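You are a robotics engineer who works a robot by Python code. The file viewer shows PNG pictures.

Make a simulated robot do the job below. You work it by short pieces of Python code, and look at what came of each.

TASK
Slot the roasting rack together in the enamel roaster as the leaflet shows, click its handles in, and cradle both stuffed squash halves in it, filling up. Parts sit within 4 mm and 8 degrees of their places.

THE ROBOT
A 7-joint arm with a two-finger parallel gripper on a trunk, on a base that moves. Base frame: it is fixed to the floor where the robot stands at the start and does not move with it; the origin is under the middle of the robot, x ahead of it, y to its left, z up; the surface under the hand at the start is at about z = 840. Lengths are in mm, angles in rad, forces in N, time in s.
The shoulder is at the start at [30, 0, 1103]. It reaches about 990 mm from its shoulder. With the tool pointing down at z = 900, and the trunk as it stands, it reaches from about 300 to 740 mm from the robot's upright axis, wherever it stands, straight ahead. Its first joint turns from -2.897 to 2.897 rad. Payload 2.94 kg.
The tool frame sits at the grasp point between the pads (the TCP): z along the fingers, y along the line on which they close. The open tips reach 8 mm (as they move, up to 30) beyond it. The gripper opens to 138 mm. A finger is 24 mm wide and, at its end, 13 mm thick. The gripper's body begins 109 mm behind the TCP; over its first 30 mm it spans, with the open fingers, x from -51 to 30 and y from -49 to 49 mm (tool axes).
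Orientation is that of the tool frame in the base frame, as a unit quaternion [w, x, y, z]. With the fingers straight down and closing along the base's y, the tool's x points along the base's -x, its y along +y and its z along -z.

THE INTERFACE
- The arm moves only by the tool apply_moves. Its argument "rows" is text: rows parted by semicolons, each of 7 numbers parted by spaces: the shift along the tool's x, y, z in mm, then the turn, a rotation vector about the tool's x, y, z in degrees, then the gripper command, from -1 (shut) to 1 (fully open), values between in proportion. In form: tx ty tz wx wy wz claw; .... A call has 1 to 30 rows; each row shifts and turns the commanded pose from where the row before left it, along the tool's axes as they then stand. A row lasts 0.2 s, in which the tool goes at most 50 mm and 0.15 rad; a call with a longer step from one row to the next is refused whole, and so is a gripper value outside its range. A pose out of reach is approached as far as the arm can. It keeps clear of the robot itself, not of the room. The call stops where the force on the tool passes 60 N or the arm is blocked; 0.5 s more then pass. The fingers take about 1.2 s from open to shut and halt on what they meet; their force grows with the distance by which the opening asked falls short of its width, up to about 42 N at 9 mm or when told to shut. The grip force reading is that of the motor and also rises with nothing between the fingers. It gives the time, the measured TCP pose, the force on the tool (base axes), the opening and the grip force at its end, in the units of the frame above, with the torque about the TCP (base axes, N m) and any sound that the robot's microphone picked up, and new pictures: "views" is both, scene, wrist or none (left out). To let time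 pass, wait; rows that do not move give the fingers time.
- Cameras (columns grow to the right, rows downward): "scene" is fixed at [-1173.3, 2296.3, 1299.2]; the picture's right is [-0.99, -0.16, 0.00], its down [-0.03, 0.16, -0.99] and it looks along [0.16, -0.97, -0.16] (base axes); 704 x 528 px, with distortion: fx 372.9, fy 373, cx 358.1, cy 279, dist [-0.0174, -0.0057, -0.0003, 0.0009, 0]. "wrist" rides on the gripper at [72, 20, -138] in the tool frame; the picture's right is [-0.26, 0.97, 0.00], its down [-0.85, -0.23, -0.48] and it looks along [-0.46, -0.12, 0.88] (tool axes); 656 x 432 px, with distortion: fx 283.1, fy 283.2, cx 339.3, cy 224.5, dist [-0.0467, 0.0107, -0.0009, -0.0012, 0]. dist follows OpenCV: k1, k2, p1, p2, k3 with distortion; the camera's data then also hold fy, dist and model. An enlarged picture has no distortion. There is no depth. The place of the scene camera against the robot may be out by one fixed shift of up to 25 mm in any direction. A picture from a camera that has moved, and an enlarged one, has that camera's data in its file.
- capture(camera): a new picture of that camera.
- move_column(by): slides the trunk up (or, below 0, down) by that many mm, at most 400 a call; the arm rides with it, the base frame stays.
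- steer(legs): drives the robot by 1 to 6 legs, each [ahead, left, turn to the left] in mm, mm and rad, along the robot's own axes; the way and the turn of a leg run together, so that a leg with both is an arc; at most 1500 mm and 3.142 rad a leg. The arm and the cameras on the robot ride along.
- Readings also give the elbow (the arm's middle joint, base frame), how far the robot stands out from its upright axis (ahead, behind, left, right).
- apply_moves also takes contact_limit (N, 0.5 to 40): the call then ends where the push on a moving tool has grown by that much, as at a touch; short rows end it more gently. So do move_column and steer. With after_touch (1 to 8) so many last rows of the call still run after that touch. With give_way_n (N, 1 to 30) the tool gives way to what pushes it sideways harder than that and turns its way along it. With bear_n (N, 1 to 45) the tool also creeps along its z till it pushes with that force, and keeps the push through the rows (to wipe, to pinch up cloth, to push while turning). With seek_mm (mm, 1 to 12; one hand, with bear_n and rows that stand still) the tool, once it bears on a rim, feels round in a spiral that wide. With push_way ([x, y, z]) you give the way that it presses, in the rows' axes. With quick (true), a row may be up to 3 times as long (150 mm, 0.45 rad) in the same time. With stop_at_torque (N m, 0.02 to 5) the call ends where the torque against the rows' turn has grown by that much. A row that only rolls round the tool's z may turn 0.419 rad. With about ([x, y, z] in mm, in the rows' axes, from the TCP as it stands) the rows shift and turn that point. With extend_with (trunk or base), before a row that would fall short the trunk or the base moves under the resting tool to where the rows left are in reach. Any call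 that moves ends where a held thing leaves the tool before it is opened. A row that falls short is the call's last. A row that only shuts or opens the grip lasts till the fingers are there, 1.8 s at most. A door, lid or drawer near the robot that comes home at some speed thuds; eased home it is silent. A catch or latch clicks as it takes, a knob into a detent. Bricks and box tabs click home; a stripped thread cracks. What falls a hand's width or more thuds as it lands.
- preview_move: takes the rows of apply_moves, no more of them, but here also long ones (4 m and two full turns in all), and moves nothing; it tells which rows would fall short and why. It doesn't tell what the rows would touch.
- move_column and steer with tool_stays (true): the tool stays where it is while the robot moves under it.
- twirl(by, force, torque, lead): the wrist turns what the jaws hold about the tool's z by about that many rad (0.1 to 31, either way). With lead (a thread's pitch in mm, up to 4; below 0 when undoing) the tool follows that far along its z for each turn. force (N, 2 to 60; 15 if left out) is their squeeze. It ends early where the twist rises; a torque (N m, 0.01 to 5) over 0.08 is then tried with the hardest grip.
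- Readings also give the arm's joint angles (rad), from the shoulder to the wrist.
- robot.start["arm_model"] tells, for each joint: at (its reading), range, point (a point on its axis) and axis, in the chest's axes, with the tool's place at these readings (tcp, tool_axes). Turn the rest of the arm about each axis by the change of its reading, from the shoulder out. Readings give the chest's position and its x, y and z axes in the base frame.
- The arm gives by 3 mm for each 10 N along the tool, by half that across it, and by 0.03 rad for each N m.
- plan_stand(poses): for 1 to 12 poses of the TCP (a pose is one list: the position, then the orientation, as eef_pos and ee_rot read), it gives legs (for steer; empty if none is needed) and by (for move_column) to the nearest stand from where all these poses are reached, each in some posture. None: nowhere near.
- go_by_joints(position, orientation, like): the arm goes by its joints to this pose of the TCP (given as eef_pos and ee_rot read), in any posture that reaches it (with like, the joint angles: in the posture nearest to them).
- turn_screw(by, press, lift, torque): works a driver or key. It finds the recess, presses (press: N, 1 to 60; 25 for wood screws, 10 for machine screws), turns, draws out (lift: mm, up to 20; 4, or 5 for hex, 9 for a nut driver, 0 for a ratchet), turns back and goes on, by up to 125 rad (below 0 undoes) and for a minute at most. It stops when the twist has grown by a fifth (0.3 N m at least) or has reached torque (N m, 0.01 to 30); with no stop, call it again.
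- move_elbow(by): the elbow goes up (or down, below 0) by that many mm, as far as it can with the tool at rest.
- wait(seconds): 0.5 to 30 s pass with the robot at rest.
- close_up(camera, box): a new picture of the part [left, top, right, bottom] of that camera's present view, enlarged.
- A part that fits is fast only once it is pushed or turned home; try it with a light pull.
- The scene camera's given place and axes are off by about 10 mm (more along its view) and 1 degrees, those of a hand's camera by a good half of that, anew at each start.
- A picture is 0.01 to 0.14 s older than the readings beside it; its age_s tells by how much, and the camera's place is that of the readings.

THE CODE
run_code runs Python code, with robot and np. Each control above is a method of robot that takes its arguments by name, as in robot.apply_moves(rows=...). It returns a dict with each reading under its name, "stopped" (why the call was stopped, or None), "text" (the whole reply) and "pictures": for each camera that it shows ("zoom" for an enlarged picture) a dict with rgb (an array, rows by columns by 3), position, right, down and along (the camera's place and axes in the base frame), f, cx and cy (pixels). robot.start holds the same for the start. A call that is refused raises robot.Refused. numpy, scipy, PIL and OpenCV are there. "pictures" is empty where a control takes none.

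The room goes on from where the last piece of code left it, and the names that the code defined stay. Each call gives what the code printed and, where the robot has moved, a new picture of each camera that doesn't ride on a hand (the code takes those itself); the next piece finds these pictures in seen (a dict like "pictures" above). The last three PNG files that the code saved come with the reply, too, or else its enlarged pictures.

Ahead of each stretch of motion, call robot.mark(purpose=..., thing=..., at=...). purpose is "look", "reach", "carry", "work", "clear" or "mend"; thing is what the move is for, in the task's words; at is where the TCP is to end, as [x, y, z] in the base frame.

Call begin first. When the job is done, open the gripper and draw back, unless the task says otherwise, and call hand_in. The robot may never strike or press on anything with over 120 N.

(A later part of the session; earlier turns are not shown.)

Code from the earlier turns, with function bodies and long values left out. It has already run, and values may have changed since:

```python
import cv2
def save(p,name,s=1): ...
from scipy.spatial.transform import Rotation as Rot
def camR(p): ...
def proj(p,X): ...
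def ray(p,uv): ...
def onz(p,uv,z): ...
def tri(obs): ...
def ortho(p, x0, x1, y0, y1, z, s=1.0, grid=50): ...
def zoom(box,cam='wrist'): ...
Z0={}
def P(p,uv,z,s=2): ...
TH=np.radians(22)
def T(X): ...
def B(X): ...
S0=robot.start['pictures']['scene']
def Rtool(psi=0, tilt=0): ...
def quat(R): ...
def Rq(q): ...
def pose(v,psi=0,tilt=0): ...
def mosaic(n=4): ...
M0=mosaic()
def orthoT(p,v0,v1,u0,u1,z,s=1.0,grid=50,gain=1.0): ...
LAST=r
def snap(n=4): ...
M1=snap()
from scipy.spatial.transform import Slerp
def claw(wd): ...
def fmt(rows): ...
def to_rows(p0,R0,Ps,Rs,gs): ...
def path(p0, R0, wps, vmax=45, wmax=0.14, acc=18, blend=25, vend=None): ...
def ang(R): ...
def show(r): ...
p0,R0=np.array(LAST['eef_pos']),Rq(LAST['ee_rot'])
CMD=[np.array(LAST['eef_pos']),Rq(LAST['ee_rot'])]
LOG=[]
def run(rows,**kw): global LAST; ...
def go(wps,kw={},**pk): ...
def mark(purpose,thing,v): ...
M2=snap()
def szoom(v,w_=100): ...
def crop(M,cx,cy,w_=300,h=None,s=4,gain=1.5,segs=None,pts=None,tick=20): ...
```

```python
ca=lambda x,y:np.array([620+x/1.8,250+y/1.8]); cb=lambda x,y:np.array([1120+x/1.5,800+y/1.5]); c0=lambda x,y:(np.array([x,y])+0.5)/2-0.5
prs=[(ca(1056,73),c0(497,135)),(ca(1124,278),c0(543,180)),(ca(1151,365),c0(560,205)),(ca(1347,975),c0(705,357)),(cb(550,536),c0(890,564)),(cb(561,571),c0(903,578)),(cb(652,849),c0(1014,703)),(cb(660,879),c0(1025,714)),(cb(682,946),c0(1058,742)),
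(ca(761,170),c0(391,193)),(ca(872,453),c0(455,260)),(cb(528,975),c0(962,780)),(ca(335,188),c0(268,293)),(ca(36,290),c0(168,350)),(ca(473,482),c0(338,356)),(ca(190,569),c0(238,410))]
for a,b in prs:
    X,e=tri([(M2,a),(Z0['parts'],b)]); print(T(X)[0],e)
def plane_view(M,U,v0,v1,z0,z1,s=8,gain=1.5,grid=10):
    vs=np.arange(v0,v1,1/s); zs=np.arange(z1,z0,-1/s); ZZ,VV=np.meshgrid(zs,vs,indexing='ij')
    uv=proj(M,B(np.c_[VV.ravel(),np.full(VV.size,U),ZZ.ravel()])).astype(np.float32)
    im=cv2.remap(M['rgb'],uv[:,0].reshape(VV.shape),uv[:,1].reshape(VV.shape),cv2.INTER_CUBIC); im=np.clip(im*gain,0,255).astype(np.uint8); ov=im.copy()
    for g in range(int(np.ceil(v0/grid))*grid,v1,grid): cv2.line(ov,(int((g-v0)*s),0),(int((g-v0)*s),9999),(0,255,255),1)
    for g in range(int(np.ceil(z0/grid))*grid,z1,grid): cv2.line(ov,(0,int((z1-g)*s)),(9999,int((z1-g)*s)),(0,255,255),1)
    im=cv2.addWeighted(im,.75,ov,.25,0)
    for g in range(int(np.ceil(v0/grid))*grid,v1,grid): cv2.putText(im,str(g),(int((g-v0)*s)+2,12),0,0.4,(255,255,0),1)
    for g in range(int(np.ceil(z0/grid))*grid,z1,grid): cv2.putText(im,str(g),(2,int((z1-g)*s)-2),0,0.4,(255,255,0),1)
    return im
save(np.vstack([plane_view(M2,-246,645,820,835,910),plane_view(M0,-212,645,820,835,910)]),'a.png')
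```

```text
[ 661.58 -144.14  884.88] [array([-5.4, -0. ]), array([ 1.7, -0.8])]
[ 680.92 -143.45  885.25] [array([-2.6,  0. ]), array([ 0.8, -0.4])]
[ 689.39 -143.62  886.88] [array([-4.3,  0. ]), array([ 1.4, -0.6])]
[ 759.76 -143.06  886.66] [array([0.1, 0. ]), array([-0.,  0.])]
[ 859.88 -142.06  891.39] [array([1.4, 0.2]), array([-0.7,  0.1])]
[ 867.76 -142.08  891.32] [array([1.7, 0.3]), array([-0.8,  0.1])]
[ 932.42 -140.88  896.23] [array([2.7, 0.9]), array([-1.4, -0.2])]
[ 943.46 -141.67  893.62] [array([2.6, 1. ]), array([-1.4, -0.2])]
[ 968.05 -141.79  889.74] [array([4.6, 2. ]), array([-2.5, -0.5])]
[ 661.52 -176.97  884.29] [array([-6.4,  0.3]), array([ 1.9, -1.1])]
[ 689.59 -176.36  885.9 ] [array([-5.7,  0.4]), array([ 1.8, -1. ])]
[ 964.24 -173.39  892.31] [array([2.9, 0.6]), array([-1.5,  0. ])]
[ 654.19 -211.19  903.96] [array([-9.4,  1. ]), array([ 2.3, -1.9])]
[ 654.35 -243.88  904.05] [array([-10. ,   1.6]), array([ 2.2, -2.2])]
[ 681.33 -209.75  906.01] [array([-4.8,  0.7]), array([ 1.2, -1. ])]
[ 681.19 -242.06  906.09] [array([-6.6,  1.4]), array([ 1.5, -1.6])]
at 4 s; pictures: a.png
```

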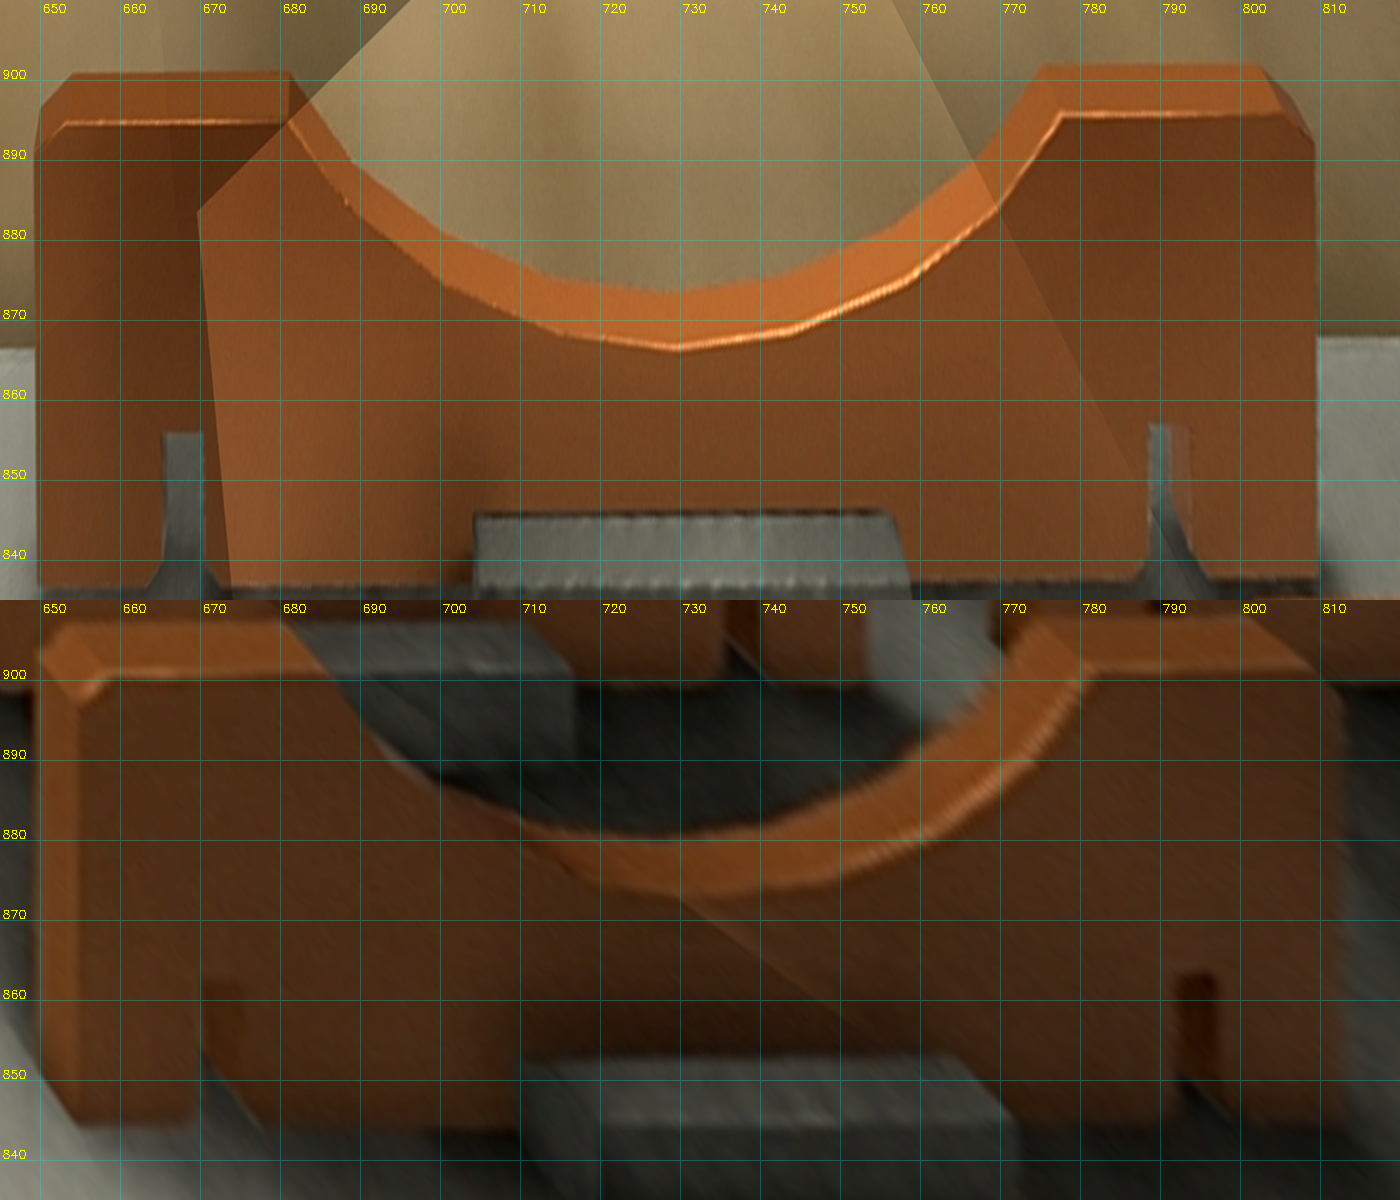

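```python
save(crop(M0,700,1280,700,600,2,tick=50),'a.png')
save(crop(M0,2250,1000,760,560,1.8,tick=50),'b.png')
save(crop(M2,1390,1060,700,560,2,tick=50),'c.png')
```

```text
at 4 s; pictures: a.png, b.png, c.png
```

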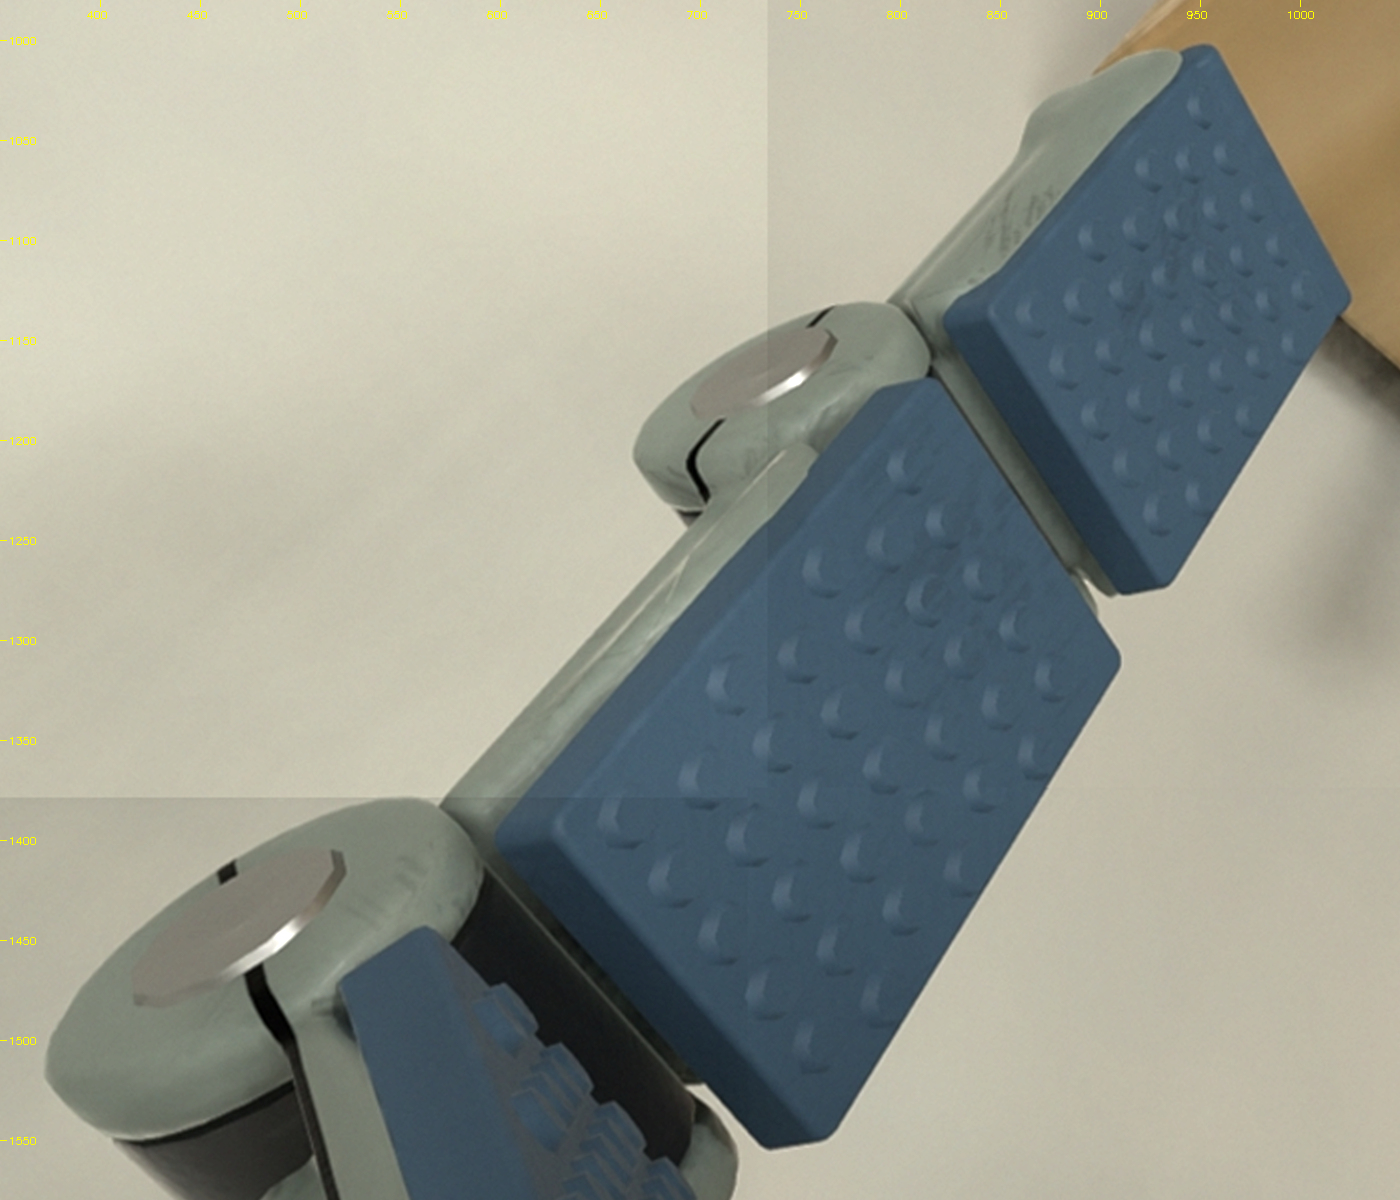

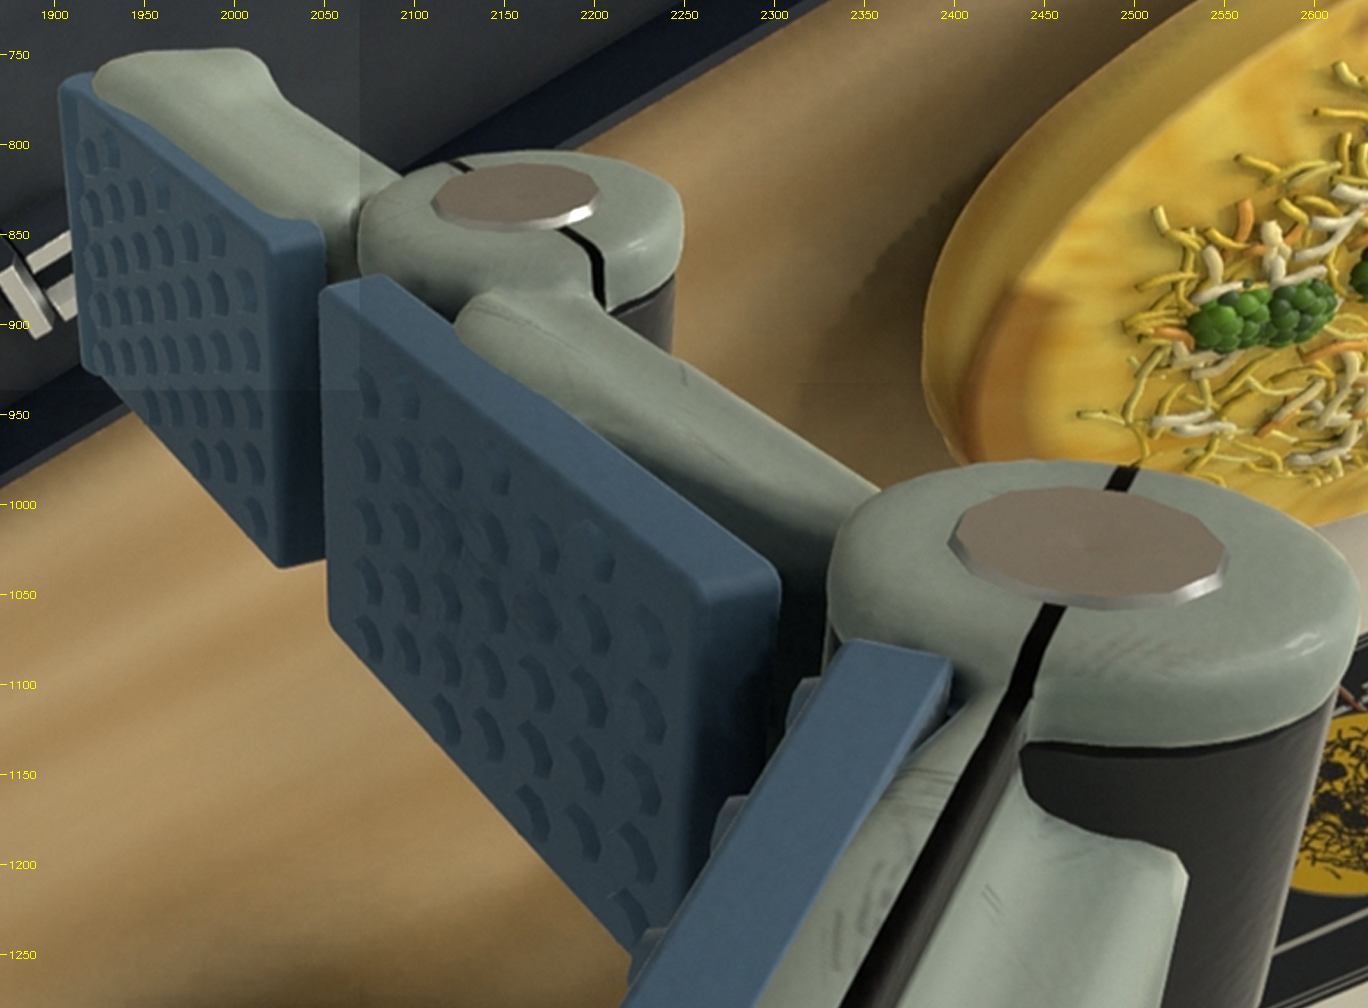

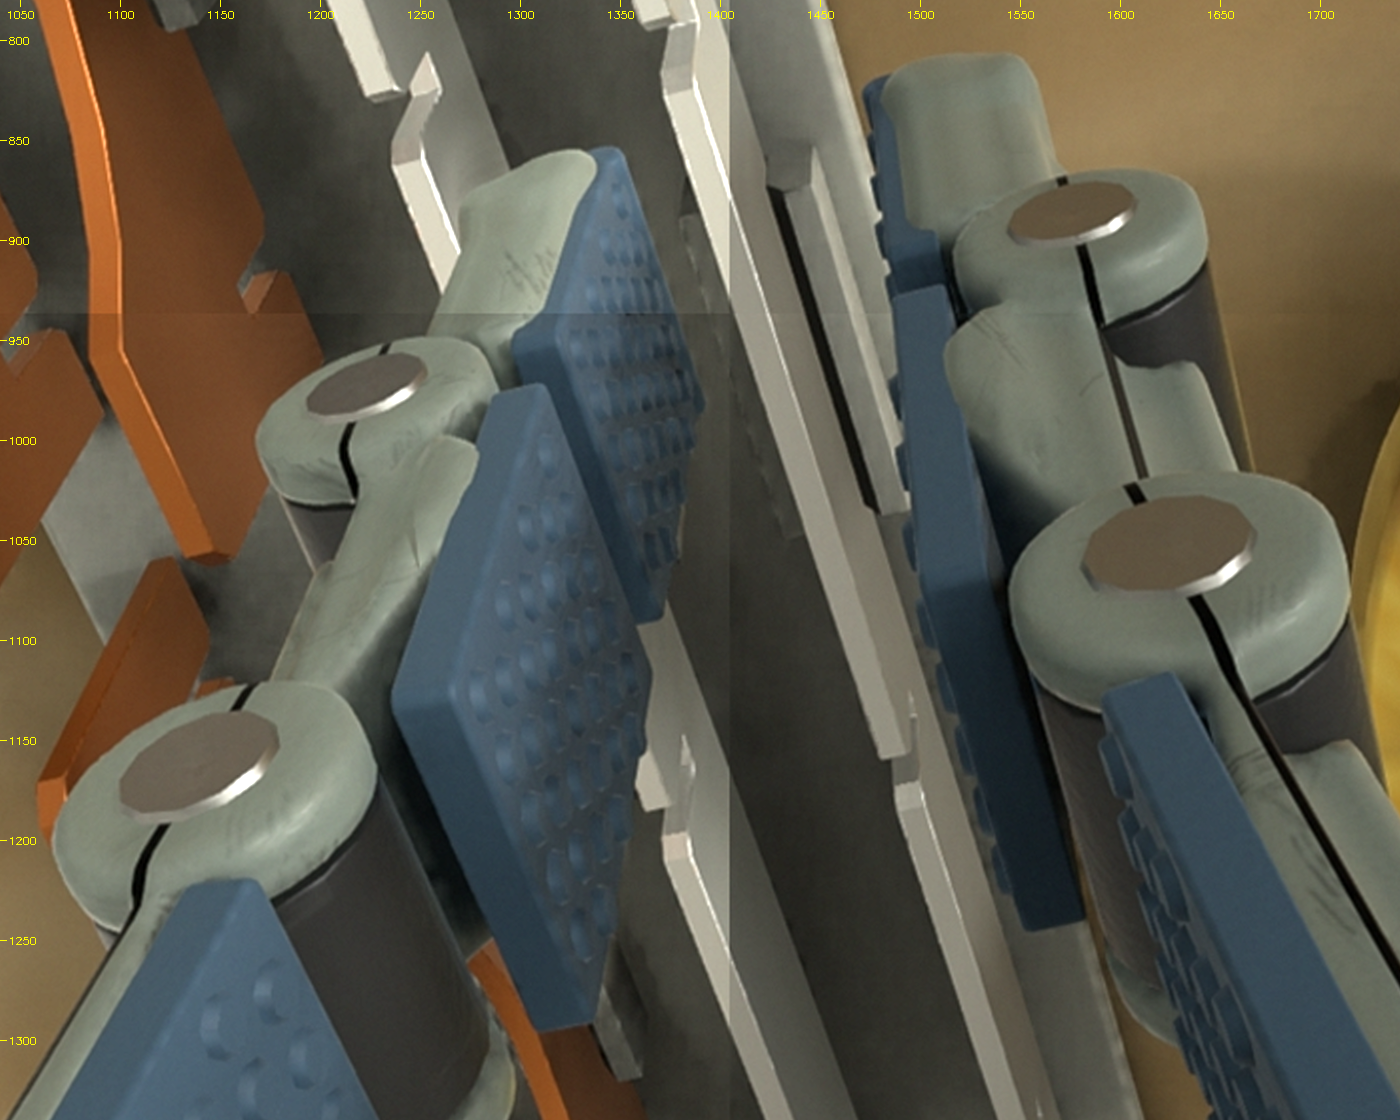

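```python
def cropT(M,v,w_=160,s=4,**k):
    uv=proj(M,B(v))[0]; return crop(M,uv[0],uv[1],w_,w_,s,**k)
save(np.vstack([np.hstack([cropT(M1,[485,38,862]),cropT(M1,[485,343,862],gain=1)]),np.hstack([cropT(M1,[603,38,862]),cropT(M1,[603,343,862])])]),'a.png')
save(szoom([540,30,860],50),'b.png',2)
```

```text
at 4 s; pictures: a.png, b.png
```

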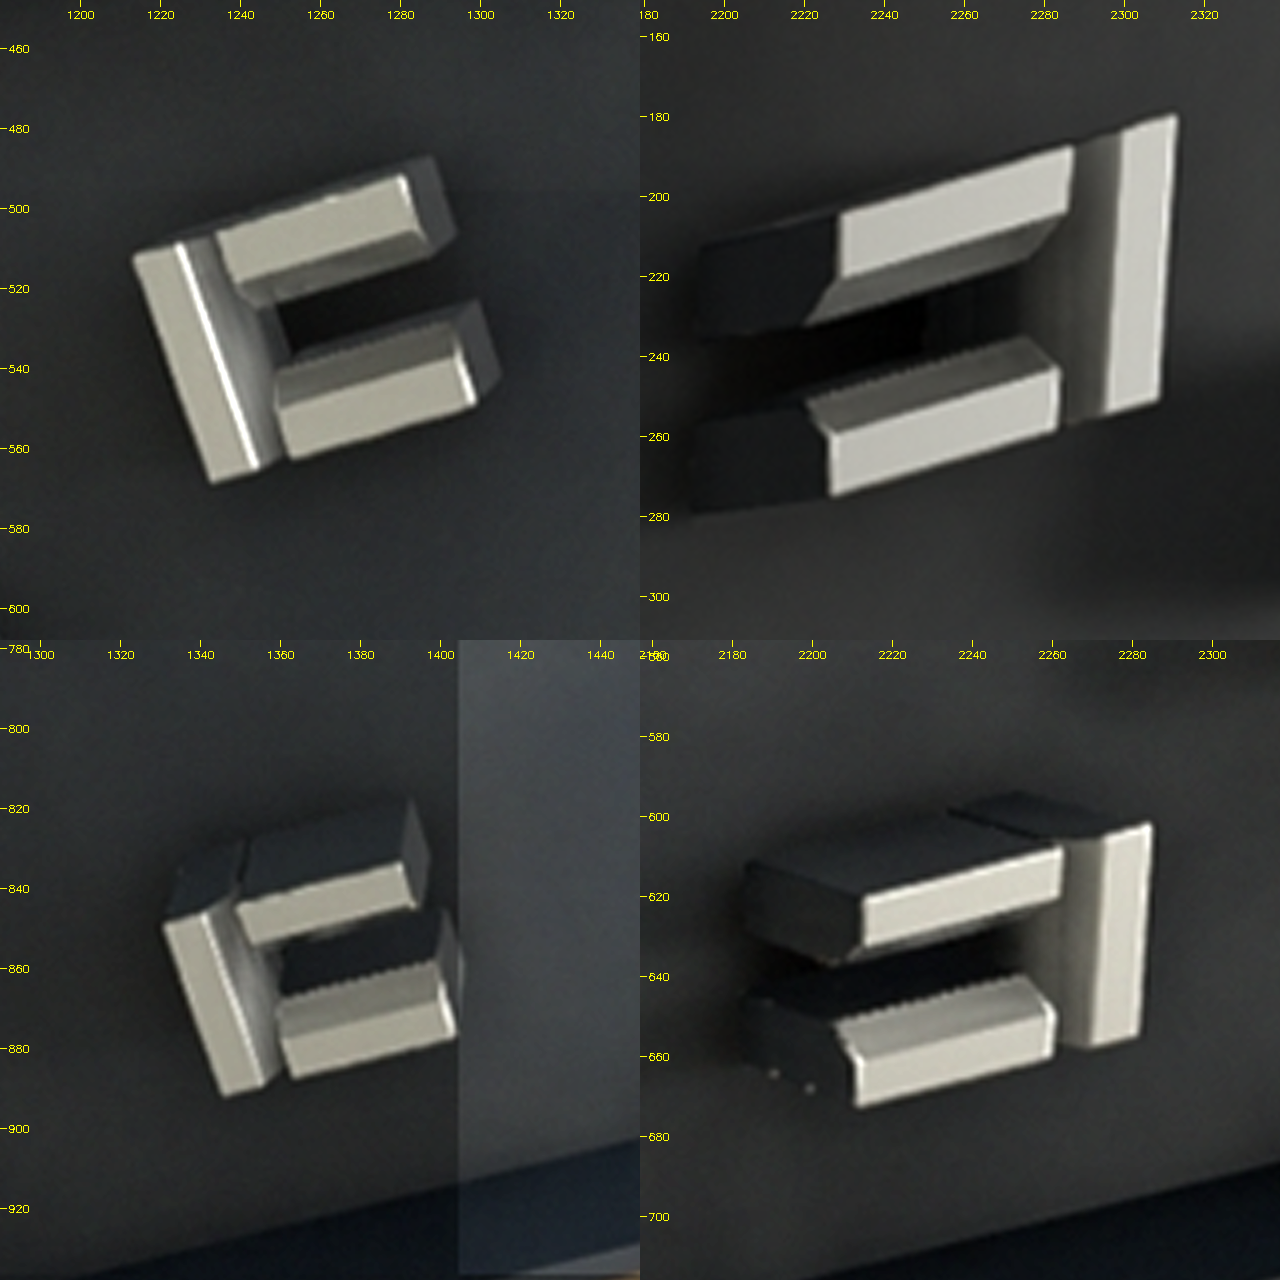

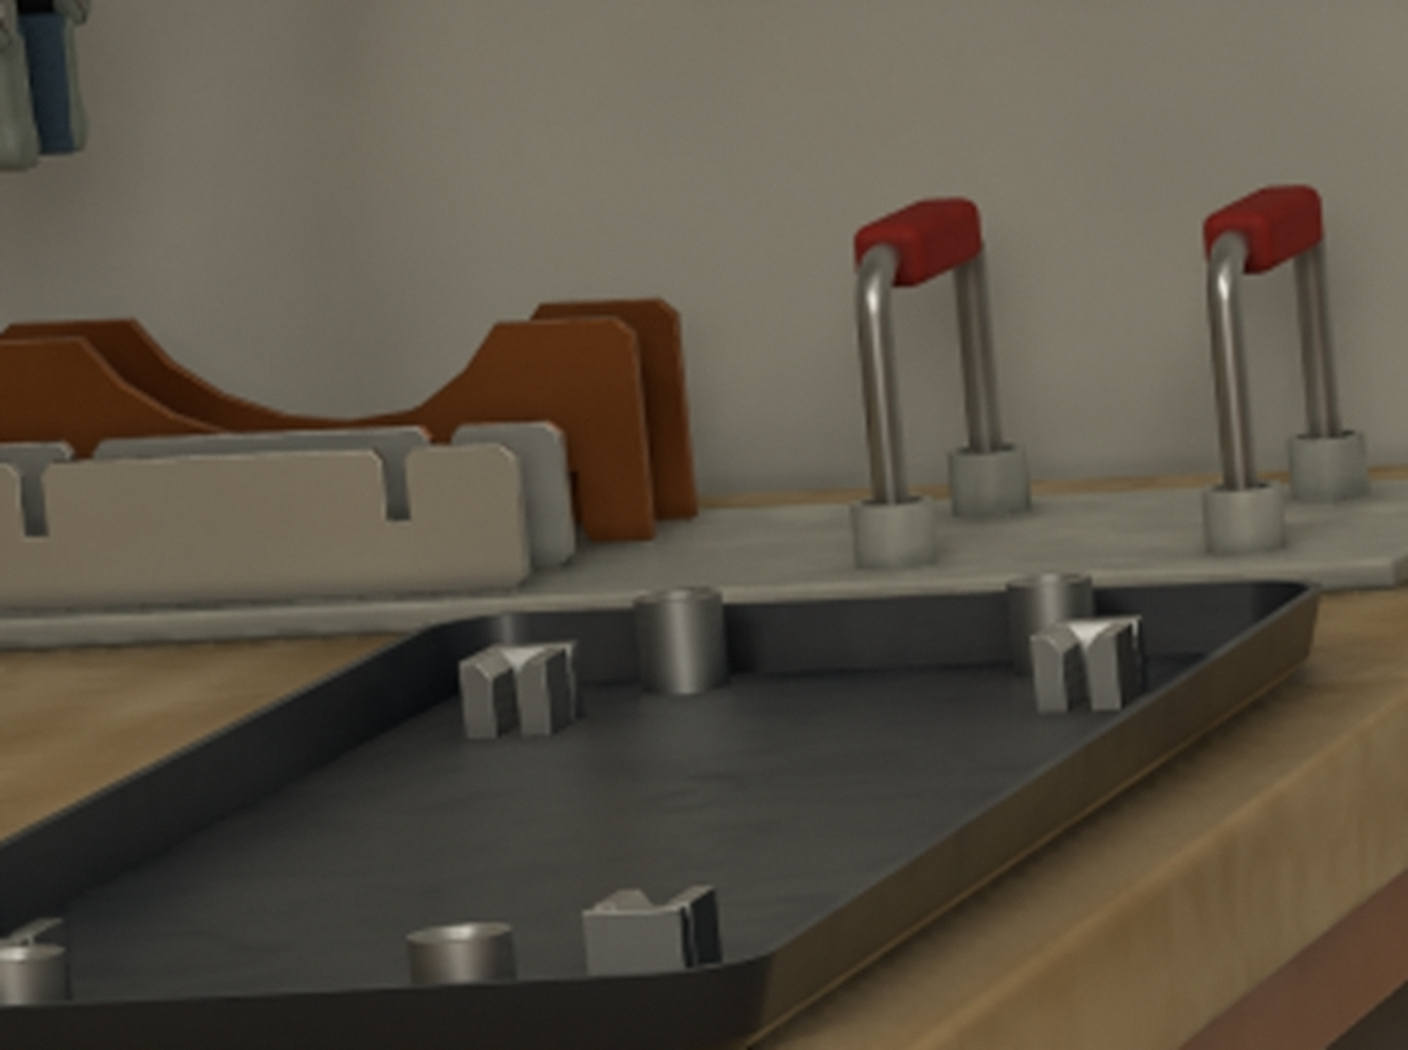

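```python
from scipy.ndimage import map_coordinates, gaussian_filter
RzT=Rot.from_euler('z',-TH).as_matrix(); FL=np.diag([-1.,1,-1])
RC0=Rot.from_matrix([m['R'].T@camR(m) for m in (M0,M1,M2)]).mean().as_matrix(); PC0=np.array([72.3,19.6,-137.8])
PM={}; PRI={}
def par(k,v,s): PM[k]=np.array(v,float); PRI[k]=(np.array(v,float),np.ones(len(v))*np.array(s,float))
par('he',[0]*6,[4,4,4,.6,.6,.6])
def rv(a): return cv2.Rodrigues(np.radians(np.array(a,float)))[0]
def eul(a): return rv([0,0,a[0]])@rv([0,a[1],0])@rv([a[2],0,0])
VIEW={}
def add_view(n,M):
    Rc=RzT@camR(M)@RC0.T; pc=RzT@M['position']-Rc@PC0
    Re=RzT@M['R']; pe=RzT@M['pos']
    M['R0']=Rot.from_matrix([Rc,Re]).mean().as_matrix(); M['p0']=(pc+pe)/2; M['name']=n
    M['g']=np.dstack([gaussian_filter(np.log(M['rgb'][:,:,c].astype(np.float32)+40),0.9) for c in range(3)]).astype(np.float32)
    VIEW[n]=M; par('v'+n,[0]*6,[.7,.7,.7,.09,.09,.09])
def toolpose(Q,n): v=Q['v'+n]; M=VIEW[n]; return M['p0']+v[:3],rv(v[3:])@M['R0']
def camtool(Q): h=Q['he']; return PC0+h[:3],rv(h[3:])@RC0
def pj_tool(Q,n,X):
    p,R=camtool(Q); Xc=(np.atleast_2d(X)-p)@R; M=VIEW[n]; zz=np.maximum(Xc[:,2:],1)
    return Xc[:,:2]/zz*M['f']+[M['cx'],M['cy']]
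def pj(Q,n,X):
    p,R=toolpose(Q,n); return pj_tool(Q,n,(np.atleast_2d(X)-p)@R)
OBJ={}
def add_obj(o,typ,pose_,sig,frame='w'): OBJ[o]=(typ,frame); par(o,pose_,sig)
def place(Q,o,X): a=Q[o]; return np.atleast_2d(X)@eul(a[3:]).T+a[:3]
def pjo(Q,n,o,X): return (pj if OBJ[o][1]=='w' else pj_tool)(Q,n,place(Q,o,X))
par('draill',[162,36,3,54,133,2.6,2,18,2],[5,3,1,3,4,.5,.5,2,.3])   # half length,height,chamfer,n1,n2,half notch,notch chamfer,depth,half thick
par('dcrad',[79,57,3,61,2.6,2,19,2,47.5,29],[4,3,1,3,.5,.5,2,.3,2,3])
par('dpan',[60,9,4.8,143.5,159.5,163,167,17,40,202,9,6.7,21],[2,.5,.5,3,3,3,3,1,2,4,.5,.5,2])
def poly_rail(Q):
    L,H,c,n1,n2,hw,nc,dp,t=Q['draill']; pts=[(-L+c,0),(-L,c),(-L,H-c),(-L+c,H)]
    for n in (-n2,-n1,n1,n2): pts+=[(n-hw-nc,H),(n-hw,H-nc*1.5),(n-hw,H-dp),(n+hw,H-dp),(n+hw,H-nc*1.5),(n+hw+nc,H)]
    return np.array(pts+[(L-c,H),(L,H-c),(L,c),(L-c,0)]),t
def poly_crad(Q):
    L,H,c,n,hw,nc,dp,t,sw,sh=Q['dcrad']; d=H-sh
    sad=[(-1,1),(-.83,.59),(-.6,.28),(-.3,.065),(0,0),(.3,.065),(.6,.28),(.83,.59),(1,1)]
    pts=[(-L,0),(-L,H-c),(-L+c,H)]+[(a*sw,sh+b*d) for a,b in sad]+[(L-c,H),(L,H-c),(L,0)]
    for m in (n,-n): pts+=[(m+hw+nc,0),(m+hw,nc*1.5),(m+hw,dp),(m-hw,dp),(m-hw,nc*1.5),(m-hw-nc,0)]
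    return np.array(pts),t
POLY={'rail':poly_rail,'crad':poly_crad}
def segs_plate(Q,typ):
    p,t=POLY[typ](Q); A=np.c_[p[:,0],np.full(len(p),t),p[:,1]]; Bq=A*[1,-1,1]
    return np.concatenate([np.stack([A,np.roll(A,-1,0)],1),np.stack([Bq,np.roll(Bq,-1,0)],1),np.stack([A,Bq],1)])
def segs_pan(Q):
    rv_,jo,ji,u1,u2,u3,u4,hs,sv,su,ro,ri,hk=Q['dpan']; S=[]
    for a in (-1,1):
        for b in (-1,1):
            for (v0,v1,ua,ub) in ((-jo,-ji,u1,u2),(ji,jo,u1,u2),(-jo,jo,u3,u4)):
                c=[(a*rv_+v0,b*ua,hs),(a*rv_+v1,b*ua,hs),(a*rv_+v1,b*ub,hs),(a*rv_+v0,b*ub,hs)]; S+=[(c[i],c[(i+1)%4]) for i in range(4)]
            for r_ in (ro,ri):
                c=[(a*sv+r_*1.012*x,b*su+r_*1.012*y,hk) for x,y in CIRC]; S+=[(c[i],c[(i+1)%20]) for i in range(20)]
    return np.array(S)
CIRC=[(np.cos(k),np.sin(k)) for k in np.arange(20)*np.pi/10]
SEGF={'pan':segs_pan,'rail':lambda Q:segs_plate(Q,'rail'),'crad':lambda Q:segs_plate(Q,'crad')}
class Trk(dict):
    def __getitem__(s,k): s.used.add(k); return dict.__getitem__(s,k)
GR={}
def group(name,f):
    t=Trk(PM); t.used=set(); f(t); GR[name]=(f,sorted(t.used))
def solve(free=None,it=6,verbose=False):
    keys=free or list(PM); off={}; n=0
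    for k in keys: off[k]=n; n+=len(PM[k])
    for _ in range(it):
        H=np.zeros((n,n)); g=np.zeros(n)
        for k in keys:
            m,s=PRI[k]; i=np.arange(off[k],off[k]+len(m)); H[i,i]+=1/s**2; g[i]+=(PM[k]-m)/s**2
        for name,(f,ks) in GR.items():
            ks=[k for k in ks if k in off]
            if not ks: continue
            r0=f(PM); J=[]; idx=[]
            for k in ks:
                for j in range(len(PM[k])):
                    PM[k][j]+=1e-3; J.append((f(PM)-r0)/1e-3); PM[k][j]-=1e-3; idx.append(off[k]+j)
            J=np.array(J).T; c=ROB.get(name,4.); w_=1/(1+(r0/c)**2) if name in ROB else 1/np.maximum(1,abs(r0)/c)
            H[np.ix_(idx,idx)]+=J.T@(J*w_[:,None]); g[idx]+=J.T@(r0*w_)
        d=-np.linalg.solve(H,g)
        for k in keys: PM[k]+=d[off[k]:off[k]+len(PM[k])]
        if abs(d).max()<0.005: break
    C=np.linalg.inv(H); global SD; SD={k:np.sqrt(np.diag(C))[off[k]:off[k]+len(PM[k])] for k in keys}
ROB={}
def report(keys=None):
    for k in keys or PM: print(k,PM[k],'+-',SD.get(k))
for n,M in (('0',M0),('1',M1),('2',M2)): add_view(n,M)
M0['grip']=137.9
# fingers
par('fing',[12,.5,30,35,66,17,12,33,70,12],[.5,1,3,3,4,2,3,4,5,3]); par('zt0',[8],[.7]); par('zt2',[29],[3])
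def fpt(Q,w_,zt,side,k):
    hw,d0,l1,l2,l3,xp,dp,p1,p2,dp2=Q['fing']; y=side*(w_/2+d0)
    return [(hw,y,zt),(-hw,y,zt),(hw,y,zt-l1),(-hw,y,zt-l1),(hw,y,zt-l2),(-hw,y,zt-l2),(hw,y,zt-l3),(-hw,y,zt-l3),(xp,side*(w_/2+dp),zt-p1),(xp,side*(w_/2+dp2),zt-p2)][k]
def fing_obs(n,w_,side,org,s,pts):
    ks=[k for k,p in enumerate(pts) if p]; uv=np.array([np.array(pts[k])/s+org for k in ks]); sg=np.array([1.5 if k>=8 else 3 for k in ks])[:,None]
    group(f'f{n}{side}',lambda Q:((pj_tool(Q,n,np.array([fpt(Q,w_,Q['zt'+n][0],side,k) for k in ks]))-uv)/sg).ravel())
fing_obs('0',137.9,-1,[350,980],2,[(1215,43),(1354,298),(988,310),(1167,588),(935,377),(1123,660),(555,825),(828,1141),(763,372),(236,927)])
fing_obs('0',137.9,1,[1870,720],1.8,[(59,76),(83,365),(272,240),(278,570),(319,286),(329,625),(700,592),None,(516,194),(1088,544)])
fing_obs('2',19.6,-1,[1040,780],2,[(620,146),(705,405),(553,335),(663,620),(543,382),(653,675),(452,692),(595,1024),(366,385),(198,762)])
fing_obs('2',19.6,1,[1040,780],2,[(862,80),None,None,None,(891,292),None,(925,592),(1024,932),(1071,210),(1169,543)])
add_obj('pan','pan',[545,191,843,0,0,0],[20,20,4,3,.02,.02])
add_obj('r1','rail',[823,-147,845,0,0,0],[20,20,4,2,.02,3]); add_obj('r2','rail',[823,-181,845,0,0,0],[20,20,4,2,.02,3])
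for o,v,u in (('c1',730,-214),('c2',730,-248),('c3',914,-214),('c4',914,-248)): add_obj(o,'crad',[v,u,845,0,0,0],[20,20,4,2,.02,3])
group('samez',lambda Q:np.array([Q[o][2]-Q['r1'][2] for o in ('r2','c1','c2','c3','c4')])/0.1)
def z2m(z,M,uv): return (np.array(uv)-[z['cx'],z['cy']])/z['f']*M['f']+[M['cx'],M['cy']]
def pt_obs(name,n,o,f,uv,sg=3.): uv=np.array(uv,float); group(name,lambda Q:((pjo(Q,n,o,f(Q))-uv)/sg).ravel())
def vtx(typ,i): return lambda Q:np.array([POLY[typ](Q)[0][i][0],0,POLY[typ](Q)[0][i][1]])
ids=[('r1',3),('r1',4),('r1',9),('r1',10),('r1',16),('r1',21),('r1',22),('r1',27),('r1',28),('r2',3),('r2',9),('r2',28),('c1',2),('c2',2),('c1',3),('c2',3)]
for k,((o,i),(a,b)) in enumerate(zip(ids,prs)):
    pt_obs(f'm2_{k}','2',o,vtx(OBJ[o][0],i),a); pt_obs(f'm0_{k}','0',o,vtx(OBJ[o][0],i),z2m(Z0['parts'],M0,b))
for k,(n,o,i,uv) in enumerate([('0','c3',2,z2m(Z0['parts'],M0,c0(645,655))),('0','c4',2,z2m(Z0['parts'],M0,c0(548,697))),('2','c3',12,cb(377,1114)),('2','c4',12,cb(224,1142)),('2','c3',11,cb(335,1029)),('2','c4',11,cb(177,1059))]):
    pt_obs(f'mm_{k}',n,o,vtx('crad',i),uv)
sock=lambda a,b:(lambda Q:np.array([a*Q['dpan'][8],b*Q['dpan'][9],Q['dpan'][12]]))
for k,(n,a,b,uv) in enumerate([('0',-1,-1,z2m(Z0['sock'],M0,c0(358,394))),('0',1,-1,z2m(Z0['sock'],M0,c0(554,678))),('1',-1,-1,(1143,633)),('1',1,-1,(1229,848)),('1',-1,1,(2444,255)),('1',1,1,(2411,540))]):
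    pt_obs(f'ms_{k}',n,'pan',sock(a,b),uv,2)
solve(it=12); report()
print({k:np.round(GR[k][0](PM),1).tolist() for k in GR if k[0]=='f'})
```

```text
he [-1.1   4.81 -2.78  0.01  0.63 -0.11] +- [0.26 0.25 0.81 0.08 0.11 0.06]
draill [159.86  37.32   3.09  52.52 132.65   2.46   1.86  18.     2.  ] +- [1.28 1.64 0.98 0.53 0.74 0.37 0.37 2.   0.3 ]
dcrad [78.61 57.57  3.02 61.    2.6   2.   19.    2.   48.22 29.  ] +- [1.27 1.63 0.97 3.   0.5  0.5  2.   0.3  0.86 3.  ]
dpan [ 60.     9.     4.8  143.5  159.5  163.   167.    17.    39.78 201.28   9.     6.7   21.73] +- [2.   0.5  0.5  3.   3.   3.   3.   1.   0.38 1.39 0.5  0.5  1.87]
v0 [-0.54 -0.37 -0.05 -0.03 -0.   -0.06] +- [0.61 0.58 0.65 0.08 0.08 0.08]
v1 [ 0.34  0.09  0.04  0.   -0.03  0.01] +- [0.62 0.63 0.68 0.09 0.09 0.09]
v2 [ 0.23  0.21 -0.19  0.01 -0.01  0.03] +- [0.66 0.6  0.64 0.09 0.09 0.08]
fing [11.81  1.88 33.92 40.63 74.79 13.3  13.93 38.13 78.5  14.77] +- [0.08 0.12 0.41 0.41 0.41 0.18 0.15 0.47 0.47 0.13]
zt0 [8.26] +- [0.65]
zt2 [29.35] +- [0.68]
pan [542.19 196.34 845.93   0.09   0.    -0.  ] +- [1.19 1.25 2.77 0.13 0.02 0.02]
r1 [ 818.17 -138.54  845.56    0.25    0.     -0.12] +- [1.24 2.09 1.38 0.14 0.02 2.99]
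r2 [ 818.29 -171.58  845.55    0.3     0.     -0.15] +- [1.29 2.15 1.38 0.2  0.02 2.99]
c1 [ 730.03 -206.59  845.56    0.22    0.     -0.17] +- [1.22 3.39 1.38 1.24 0.02 2.97]
c2 [ 730.15 -239.28  845.56    0.5     0.     -0.19] +- [1.24 3.44 1.38 1.27 0.02 2.97]
c3 [ 907.83 -205.53  845.56    0.21    0.     -0.19] +- [2.06 3.23 1.38 0.69 0.02 2.97]
c4 [ 907.89 -238.56  845.56    0.3    -0.     -0.22] +- [2.07 3.28 1.38 0.71 0.02 2.97]
{'f0-1': [-1.4, -0.0, -1.8, -0.8, 0.1, -0.4, 0.2, 0.2, -0.2, -0.5, 0.3, 0.4, 0.6, 0.8, 1.1, 1.8, 0.3, -0.1, -0.6, -0.4], 'f01': [2.3, -0.1, 2.4, -2.3, -0.7, 0.4, 0.9, -0.2, 0.1, -0.1, 0.2, -0.3, -2.3, 1.0, -0.3, 0.2, 0.1, -0.4], 'f2-1': [-2.8, 0.2, -2.7, -1.0, 0.3, -0.2, -0.5, 0.0, 0.0, -0.3, -0.0, -0.2, 2.0, -0.7, 2.0, 0.4, 0.1, 0.2, 0.3, 0.1], 'f21': [3.9, -0.8, 0.7, 0.3, -2.7, -0.9, -1.3, 1.6, 0.9, 0.5, -0.5, 0.1]}
at 4 s; pictures: none, as the robot has not moved
```

```python
par('toe',[0.03,0.03],[.05,.05])
def fpt(Q,w_,zt,side,k):
    hw,d0,l1,l2,l3,xp,dp,p1,p2,dp2=Q['fing']; toe=np.interp(w_,[20,138],Q['toe'])
    x,y,l=[(hw,d0,0),(-hw,d0,0),(hw,d0,l1),(-hw,d0,l1),(hw,d0,l2),(-hw,d0,l2),(hw,d0,l3),(-hw,d0,l3),(xp,dp,p1),(xp,dp2,p2)][k]
    return (x,side*(w_/2+y+toe*l),zt-l)
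solve(it=12); report(['he','fing','toe','zt0','zt2'])
print({k:np.round(GR[k][0](PM),1).tolist() for k in GR if k[0]=='f'})
def tipz(w_): return float(np.interp(w_,[0,20,50,90,120,138],[28,29.4,30,25,17,8.2]))
def grip_mask(n):
    M=VIEW[n]; m=np.zeros(M['rgb'].shape[:2],np.uint8); w_=M['grip']; zt=tipz(w_)
    for sd in (-1,1):
        def bx(xs,ys,zs): return [(x,sd*y,z) for x in xs for y in ys for z in zs]
        for pts in (bx((-13,13),(w_/2-.5,w_/2+14),(zt+.5,))+bx((-14,14),(w_/2,w_/2+20),(zt-30,)),bx((-15,15),(w_/2,w_/2+27),(zt-30,zt-90)),bx((-14,14),(w_/2,w_/2+24),(zt-80,))+bx((-14,14),(14,42),(-125,))):
            cv2.fillConvexPoly(m,cv2.convexHull(np.clip(pj_tool(PM,n,np.array(pts)),-9000,9000).astype(np.int32)),1)
    k=M['f']/1132.4
    cv2.fillPoly(m,[(k*np.array([(560,1880),(700,1750),(1800,1585),(2360,1575),(2700,1880)])).astype(np.int32)],1)
    m[cv2.dilate((M['rgb'].max(2)==0).astype(np.uint8),np.ones((15,15),np.uint8))>0]=1
    return m
def to_world(n,o,X):
    X=place(PM,o,X)
    if OBJ[o][1]!='w': p,R=toolpose(PM,n); X=X@R.T+p
    return X
def to_local(n,o,X):
    if OBJ[o][1]!='w': p,R=toolpose(PM,n); X=(X-p)@R
    return (X-PM[o][:3])@eul(PM[o][3:])
def campos(n): p,R=toolpose(PM,n); return p+R@camtool(PM)[0]
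def occluded(n,Xw,objs):
    d=campos(n)-Xw; d/=np.linalg.norm(d,axis=1)[:,None]; st=np.r_[np.arange(.6,12,.3),np.arange(12,130,1.)]
    pts=(Xw[:,None]+d[:,None]*st[None,:,None]).reshape(-1,3); occ=np.zeros(len(pts),bool)
    for o in objs:
        if OBJ[o][0] not in POLY: continue
        p,t=POLY[OBJ[o][0]](PM); m=np.zeros((800,3600),np.uint8); cv2.fillPoly(m,[np.round((p+[180,5])*10).astype(np.int32)],1); m=cv2.erode(m,np.ones((3,3),np.uint8))
        L=to_local(n,o,pts); i=np.clip(np.round((L[:,2]+5)*10),0,799).astype(int); j=np.clip(np.round((L[:,0]+180)*10),0,3599).astype(int)
        occ|=(abs(L[:,1])<t-.1)&(m[i,j]>0)
    return occ.reshape(len(Xw),-1).any(1)
EPT={}
def edge_obs(n,o,objs,rng=5,sg=1.5,keep=None,thr=0.012):
    M=VIEW[n]; typ=OBJ[o][0]; S=SEGF[typ](PM); ln=np.linalg.norm(S[:,1]-S[:,0],axis=1); si=[];fr=[]
    for i,l in enumerate(ln):
        k=int(np.clip(round(np.sqrt(l)*1.3),1,14)); si+=[i]*k; fr+=list((np.arange(k)+1)/(k+1))
    si=np.array(si); fr=np.array(fr)[:,None]; X=S[si,0]*(1-fr)+S[si,1]*fr
    uv=pjo(PM,n,o,X); tg=pjo(PM,n,o,X+(S[si,1]-S[si,0])/ln[si,None])-uv; tl=np.linalg.norm(tg,axis=1); tg/=tl[:,None]+1e-9; nr=np.c_[-tg[:,1],tg[:,0]]
    if 'mask' not in M: M['mask']=grip_mask(n)
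    Hh,Ww=M['mask'].shape; ok=(uv[:,0]>12)&(uv[:,0]<Ww-12)&(uv[:,1]>12)&(uv[:,1]<Hh-12)&(tl*ln[si]>4)
    ok[ok]=M['mask'][uv[ok,1].astype(int),uv[ok,0].astype(int)]==0
    if keep is not None: ok&=keep(X)
    if ok.any(): ok[ok]=~occluded(n,to_world(n,o,X[ok]),objs)
    name=f'e{n}_{o}'; GR.pop(name,None)
    if ok.sum()<3: return 0
    si,fr,uv,tg,nr=si[ok],fr[ok],uv[ok],tg[ok],nr[ok]
    ds=np.arange(-rng-1,rng+1.01,.25); pr=0
    for a in (-1,0,1):
        q=uv[:,None]+nr[:,None]*ds[None,:,None]+a*tg[:,None]
        pr=pr+np.stack([map_coordinates(M['g'][:,:,c],[q[...,1],q[...,0]],order=1) for c in range(3)],-1)/3
    G=np.linalg.norm(pr[:,6:]-pr[:,:-6],axis=2)/1.5/1.73; dd=ds[3:-3]
    pk=np.zeros_like(G,bool); pk[:,1:-1]=(G[:,1:-1]>=G[:,2:])&(G[:,1:-1]>G[:,:-2])
    sc=np.where(pk&(G>thr),G*np.exp(-.5*(dd/(rng*.7))**2),0); b=sc.argmax(1); ok=sc.max(1)>0
    if ok.sum()<3: return 0
    si,fr,nr=si[ok],fr[ok],nr[ok]; m=uv[ok]+nr*dd[b[ok],None]; EPT[name]=m
    def f(Q):
        S=SEGF[typ](Q); return ((pjo(Q,n,o,S[si,0]*(1-fr)+S[si,1]*fr)-m)*nr).sum(1)/sg
    group(name,f); ROB[name]=1.0/sg*1.2
    return len(si)
def overlay(n,objs):
    out=[]
    for o in objs:
        S=SEGF[OBJ[o][0]](PM); vis=~occluded(n,to_world(n,o,S.mean(1)),objs); out+=list(zip(pjo(PM,n,o,S[vis,0]),pjo(PM,n,o,S[vis,1])))
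    return out
def cropO(n,objs,v,w_=300,h=None,s=3,o=None,**k):
    uv=(pj(PM,n,np.array(v,float)) if o is None else pjo(PM,n,o,np.array(v,float)))[0]; return crop(VIEW[n],uv[0],uv[1],w_,h,s,segs=overlay(n,objs),tick=50,**k)
PL=['r1','r2','c1','c2','c3','c4']
save(cropO('2',PL,[730,-195,880],760,760,1.6),'a.png')
save(cropO('0',PL,[790,-195,880],700,500,2),'b.png')
save(np.hstack([cropO('1',['pan'],[540,20,860],340,480,2),cropO('1',['pan'],[540,370,860],340,480,2)]),'c.png')
```

```text
he [-0.63  4.89 -0.55  0.05  0.26 -0.08] +- [0.26 0.25 0.8  0.08 0.11 0.06]
fing [11.77  0.42 32.71 39.17 72.49 13.29 12.64 36.53 76.51 12.47] +- [0.08 0.12 0.4  0.39 0.39 0.18 0.15 0.46 0.45 0.13]
toe [0.03 0.03] +- [0.05 0.05]
zt0 [8.14] +- [0.65]
zt2 [28.95] +- [0.68]
{'f0-1': [-0.4, 0.5, -0.5, -0.2, 0.2, 0.0, 0.5, 0.4, -0.2, -0.2, 0.5, 0.3, -0.5, 0.4, 0.0, 0.5, -0.1, -0.2, 0.2, -0.6], 'f01': [0.4, 1.2, 0.5, -0.8, -1.1, 1.0, 0.3, 0.2, -0.1, 0.2, -0.1, -0.2, 0.1, -0.4, 0.0, -0.1, 0.2, -0.2], 'f2-1': [-0.6, 0.1, -0.4, -0.8, 1.0, -0.1, 0.2, 0.1, 0.4, -0.3, 0.4, -0.3, -0.2, -0.6, -0.1, -0.1, -0.0, -0.2, -0.2, 0.6], 'f21': [0.7, 0.4, -0.1, 0.7, -0.4, -1.8, 0.8, 0.3, -0.0, 0.3, -0.4, 0.4]}
at 4 s; pictures: a.png, b.png, c.png
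```

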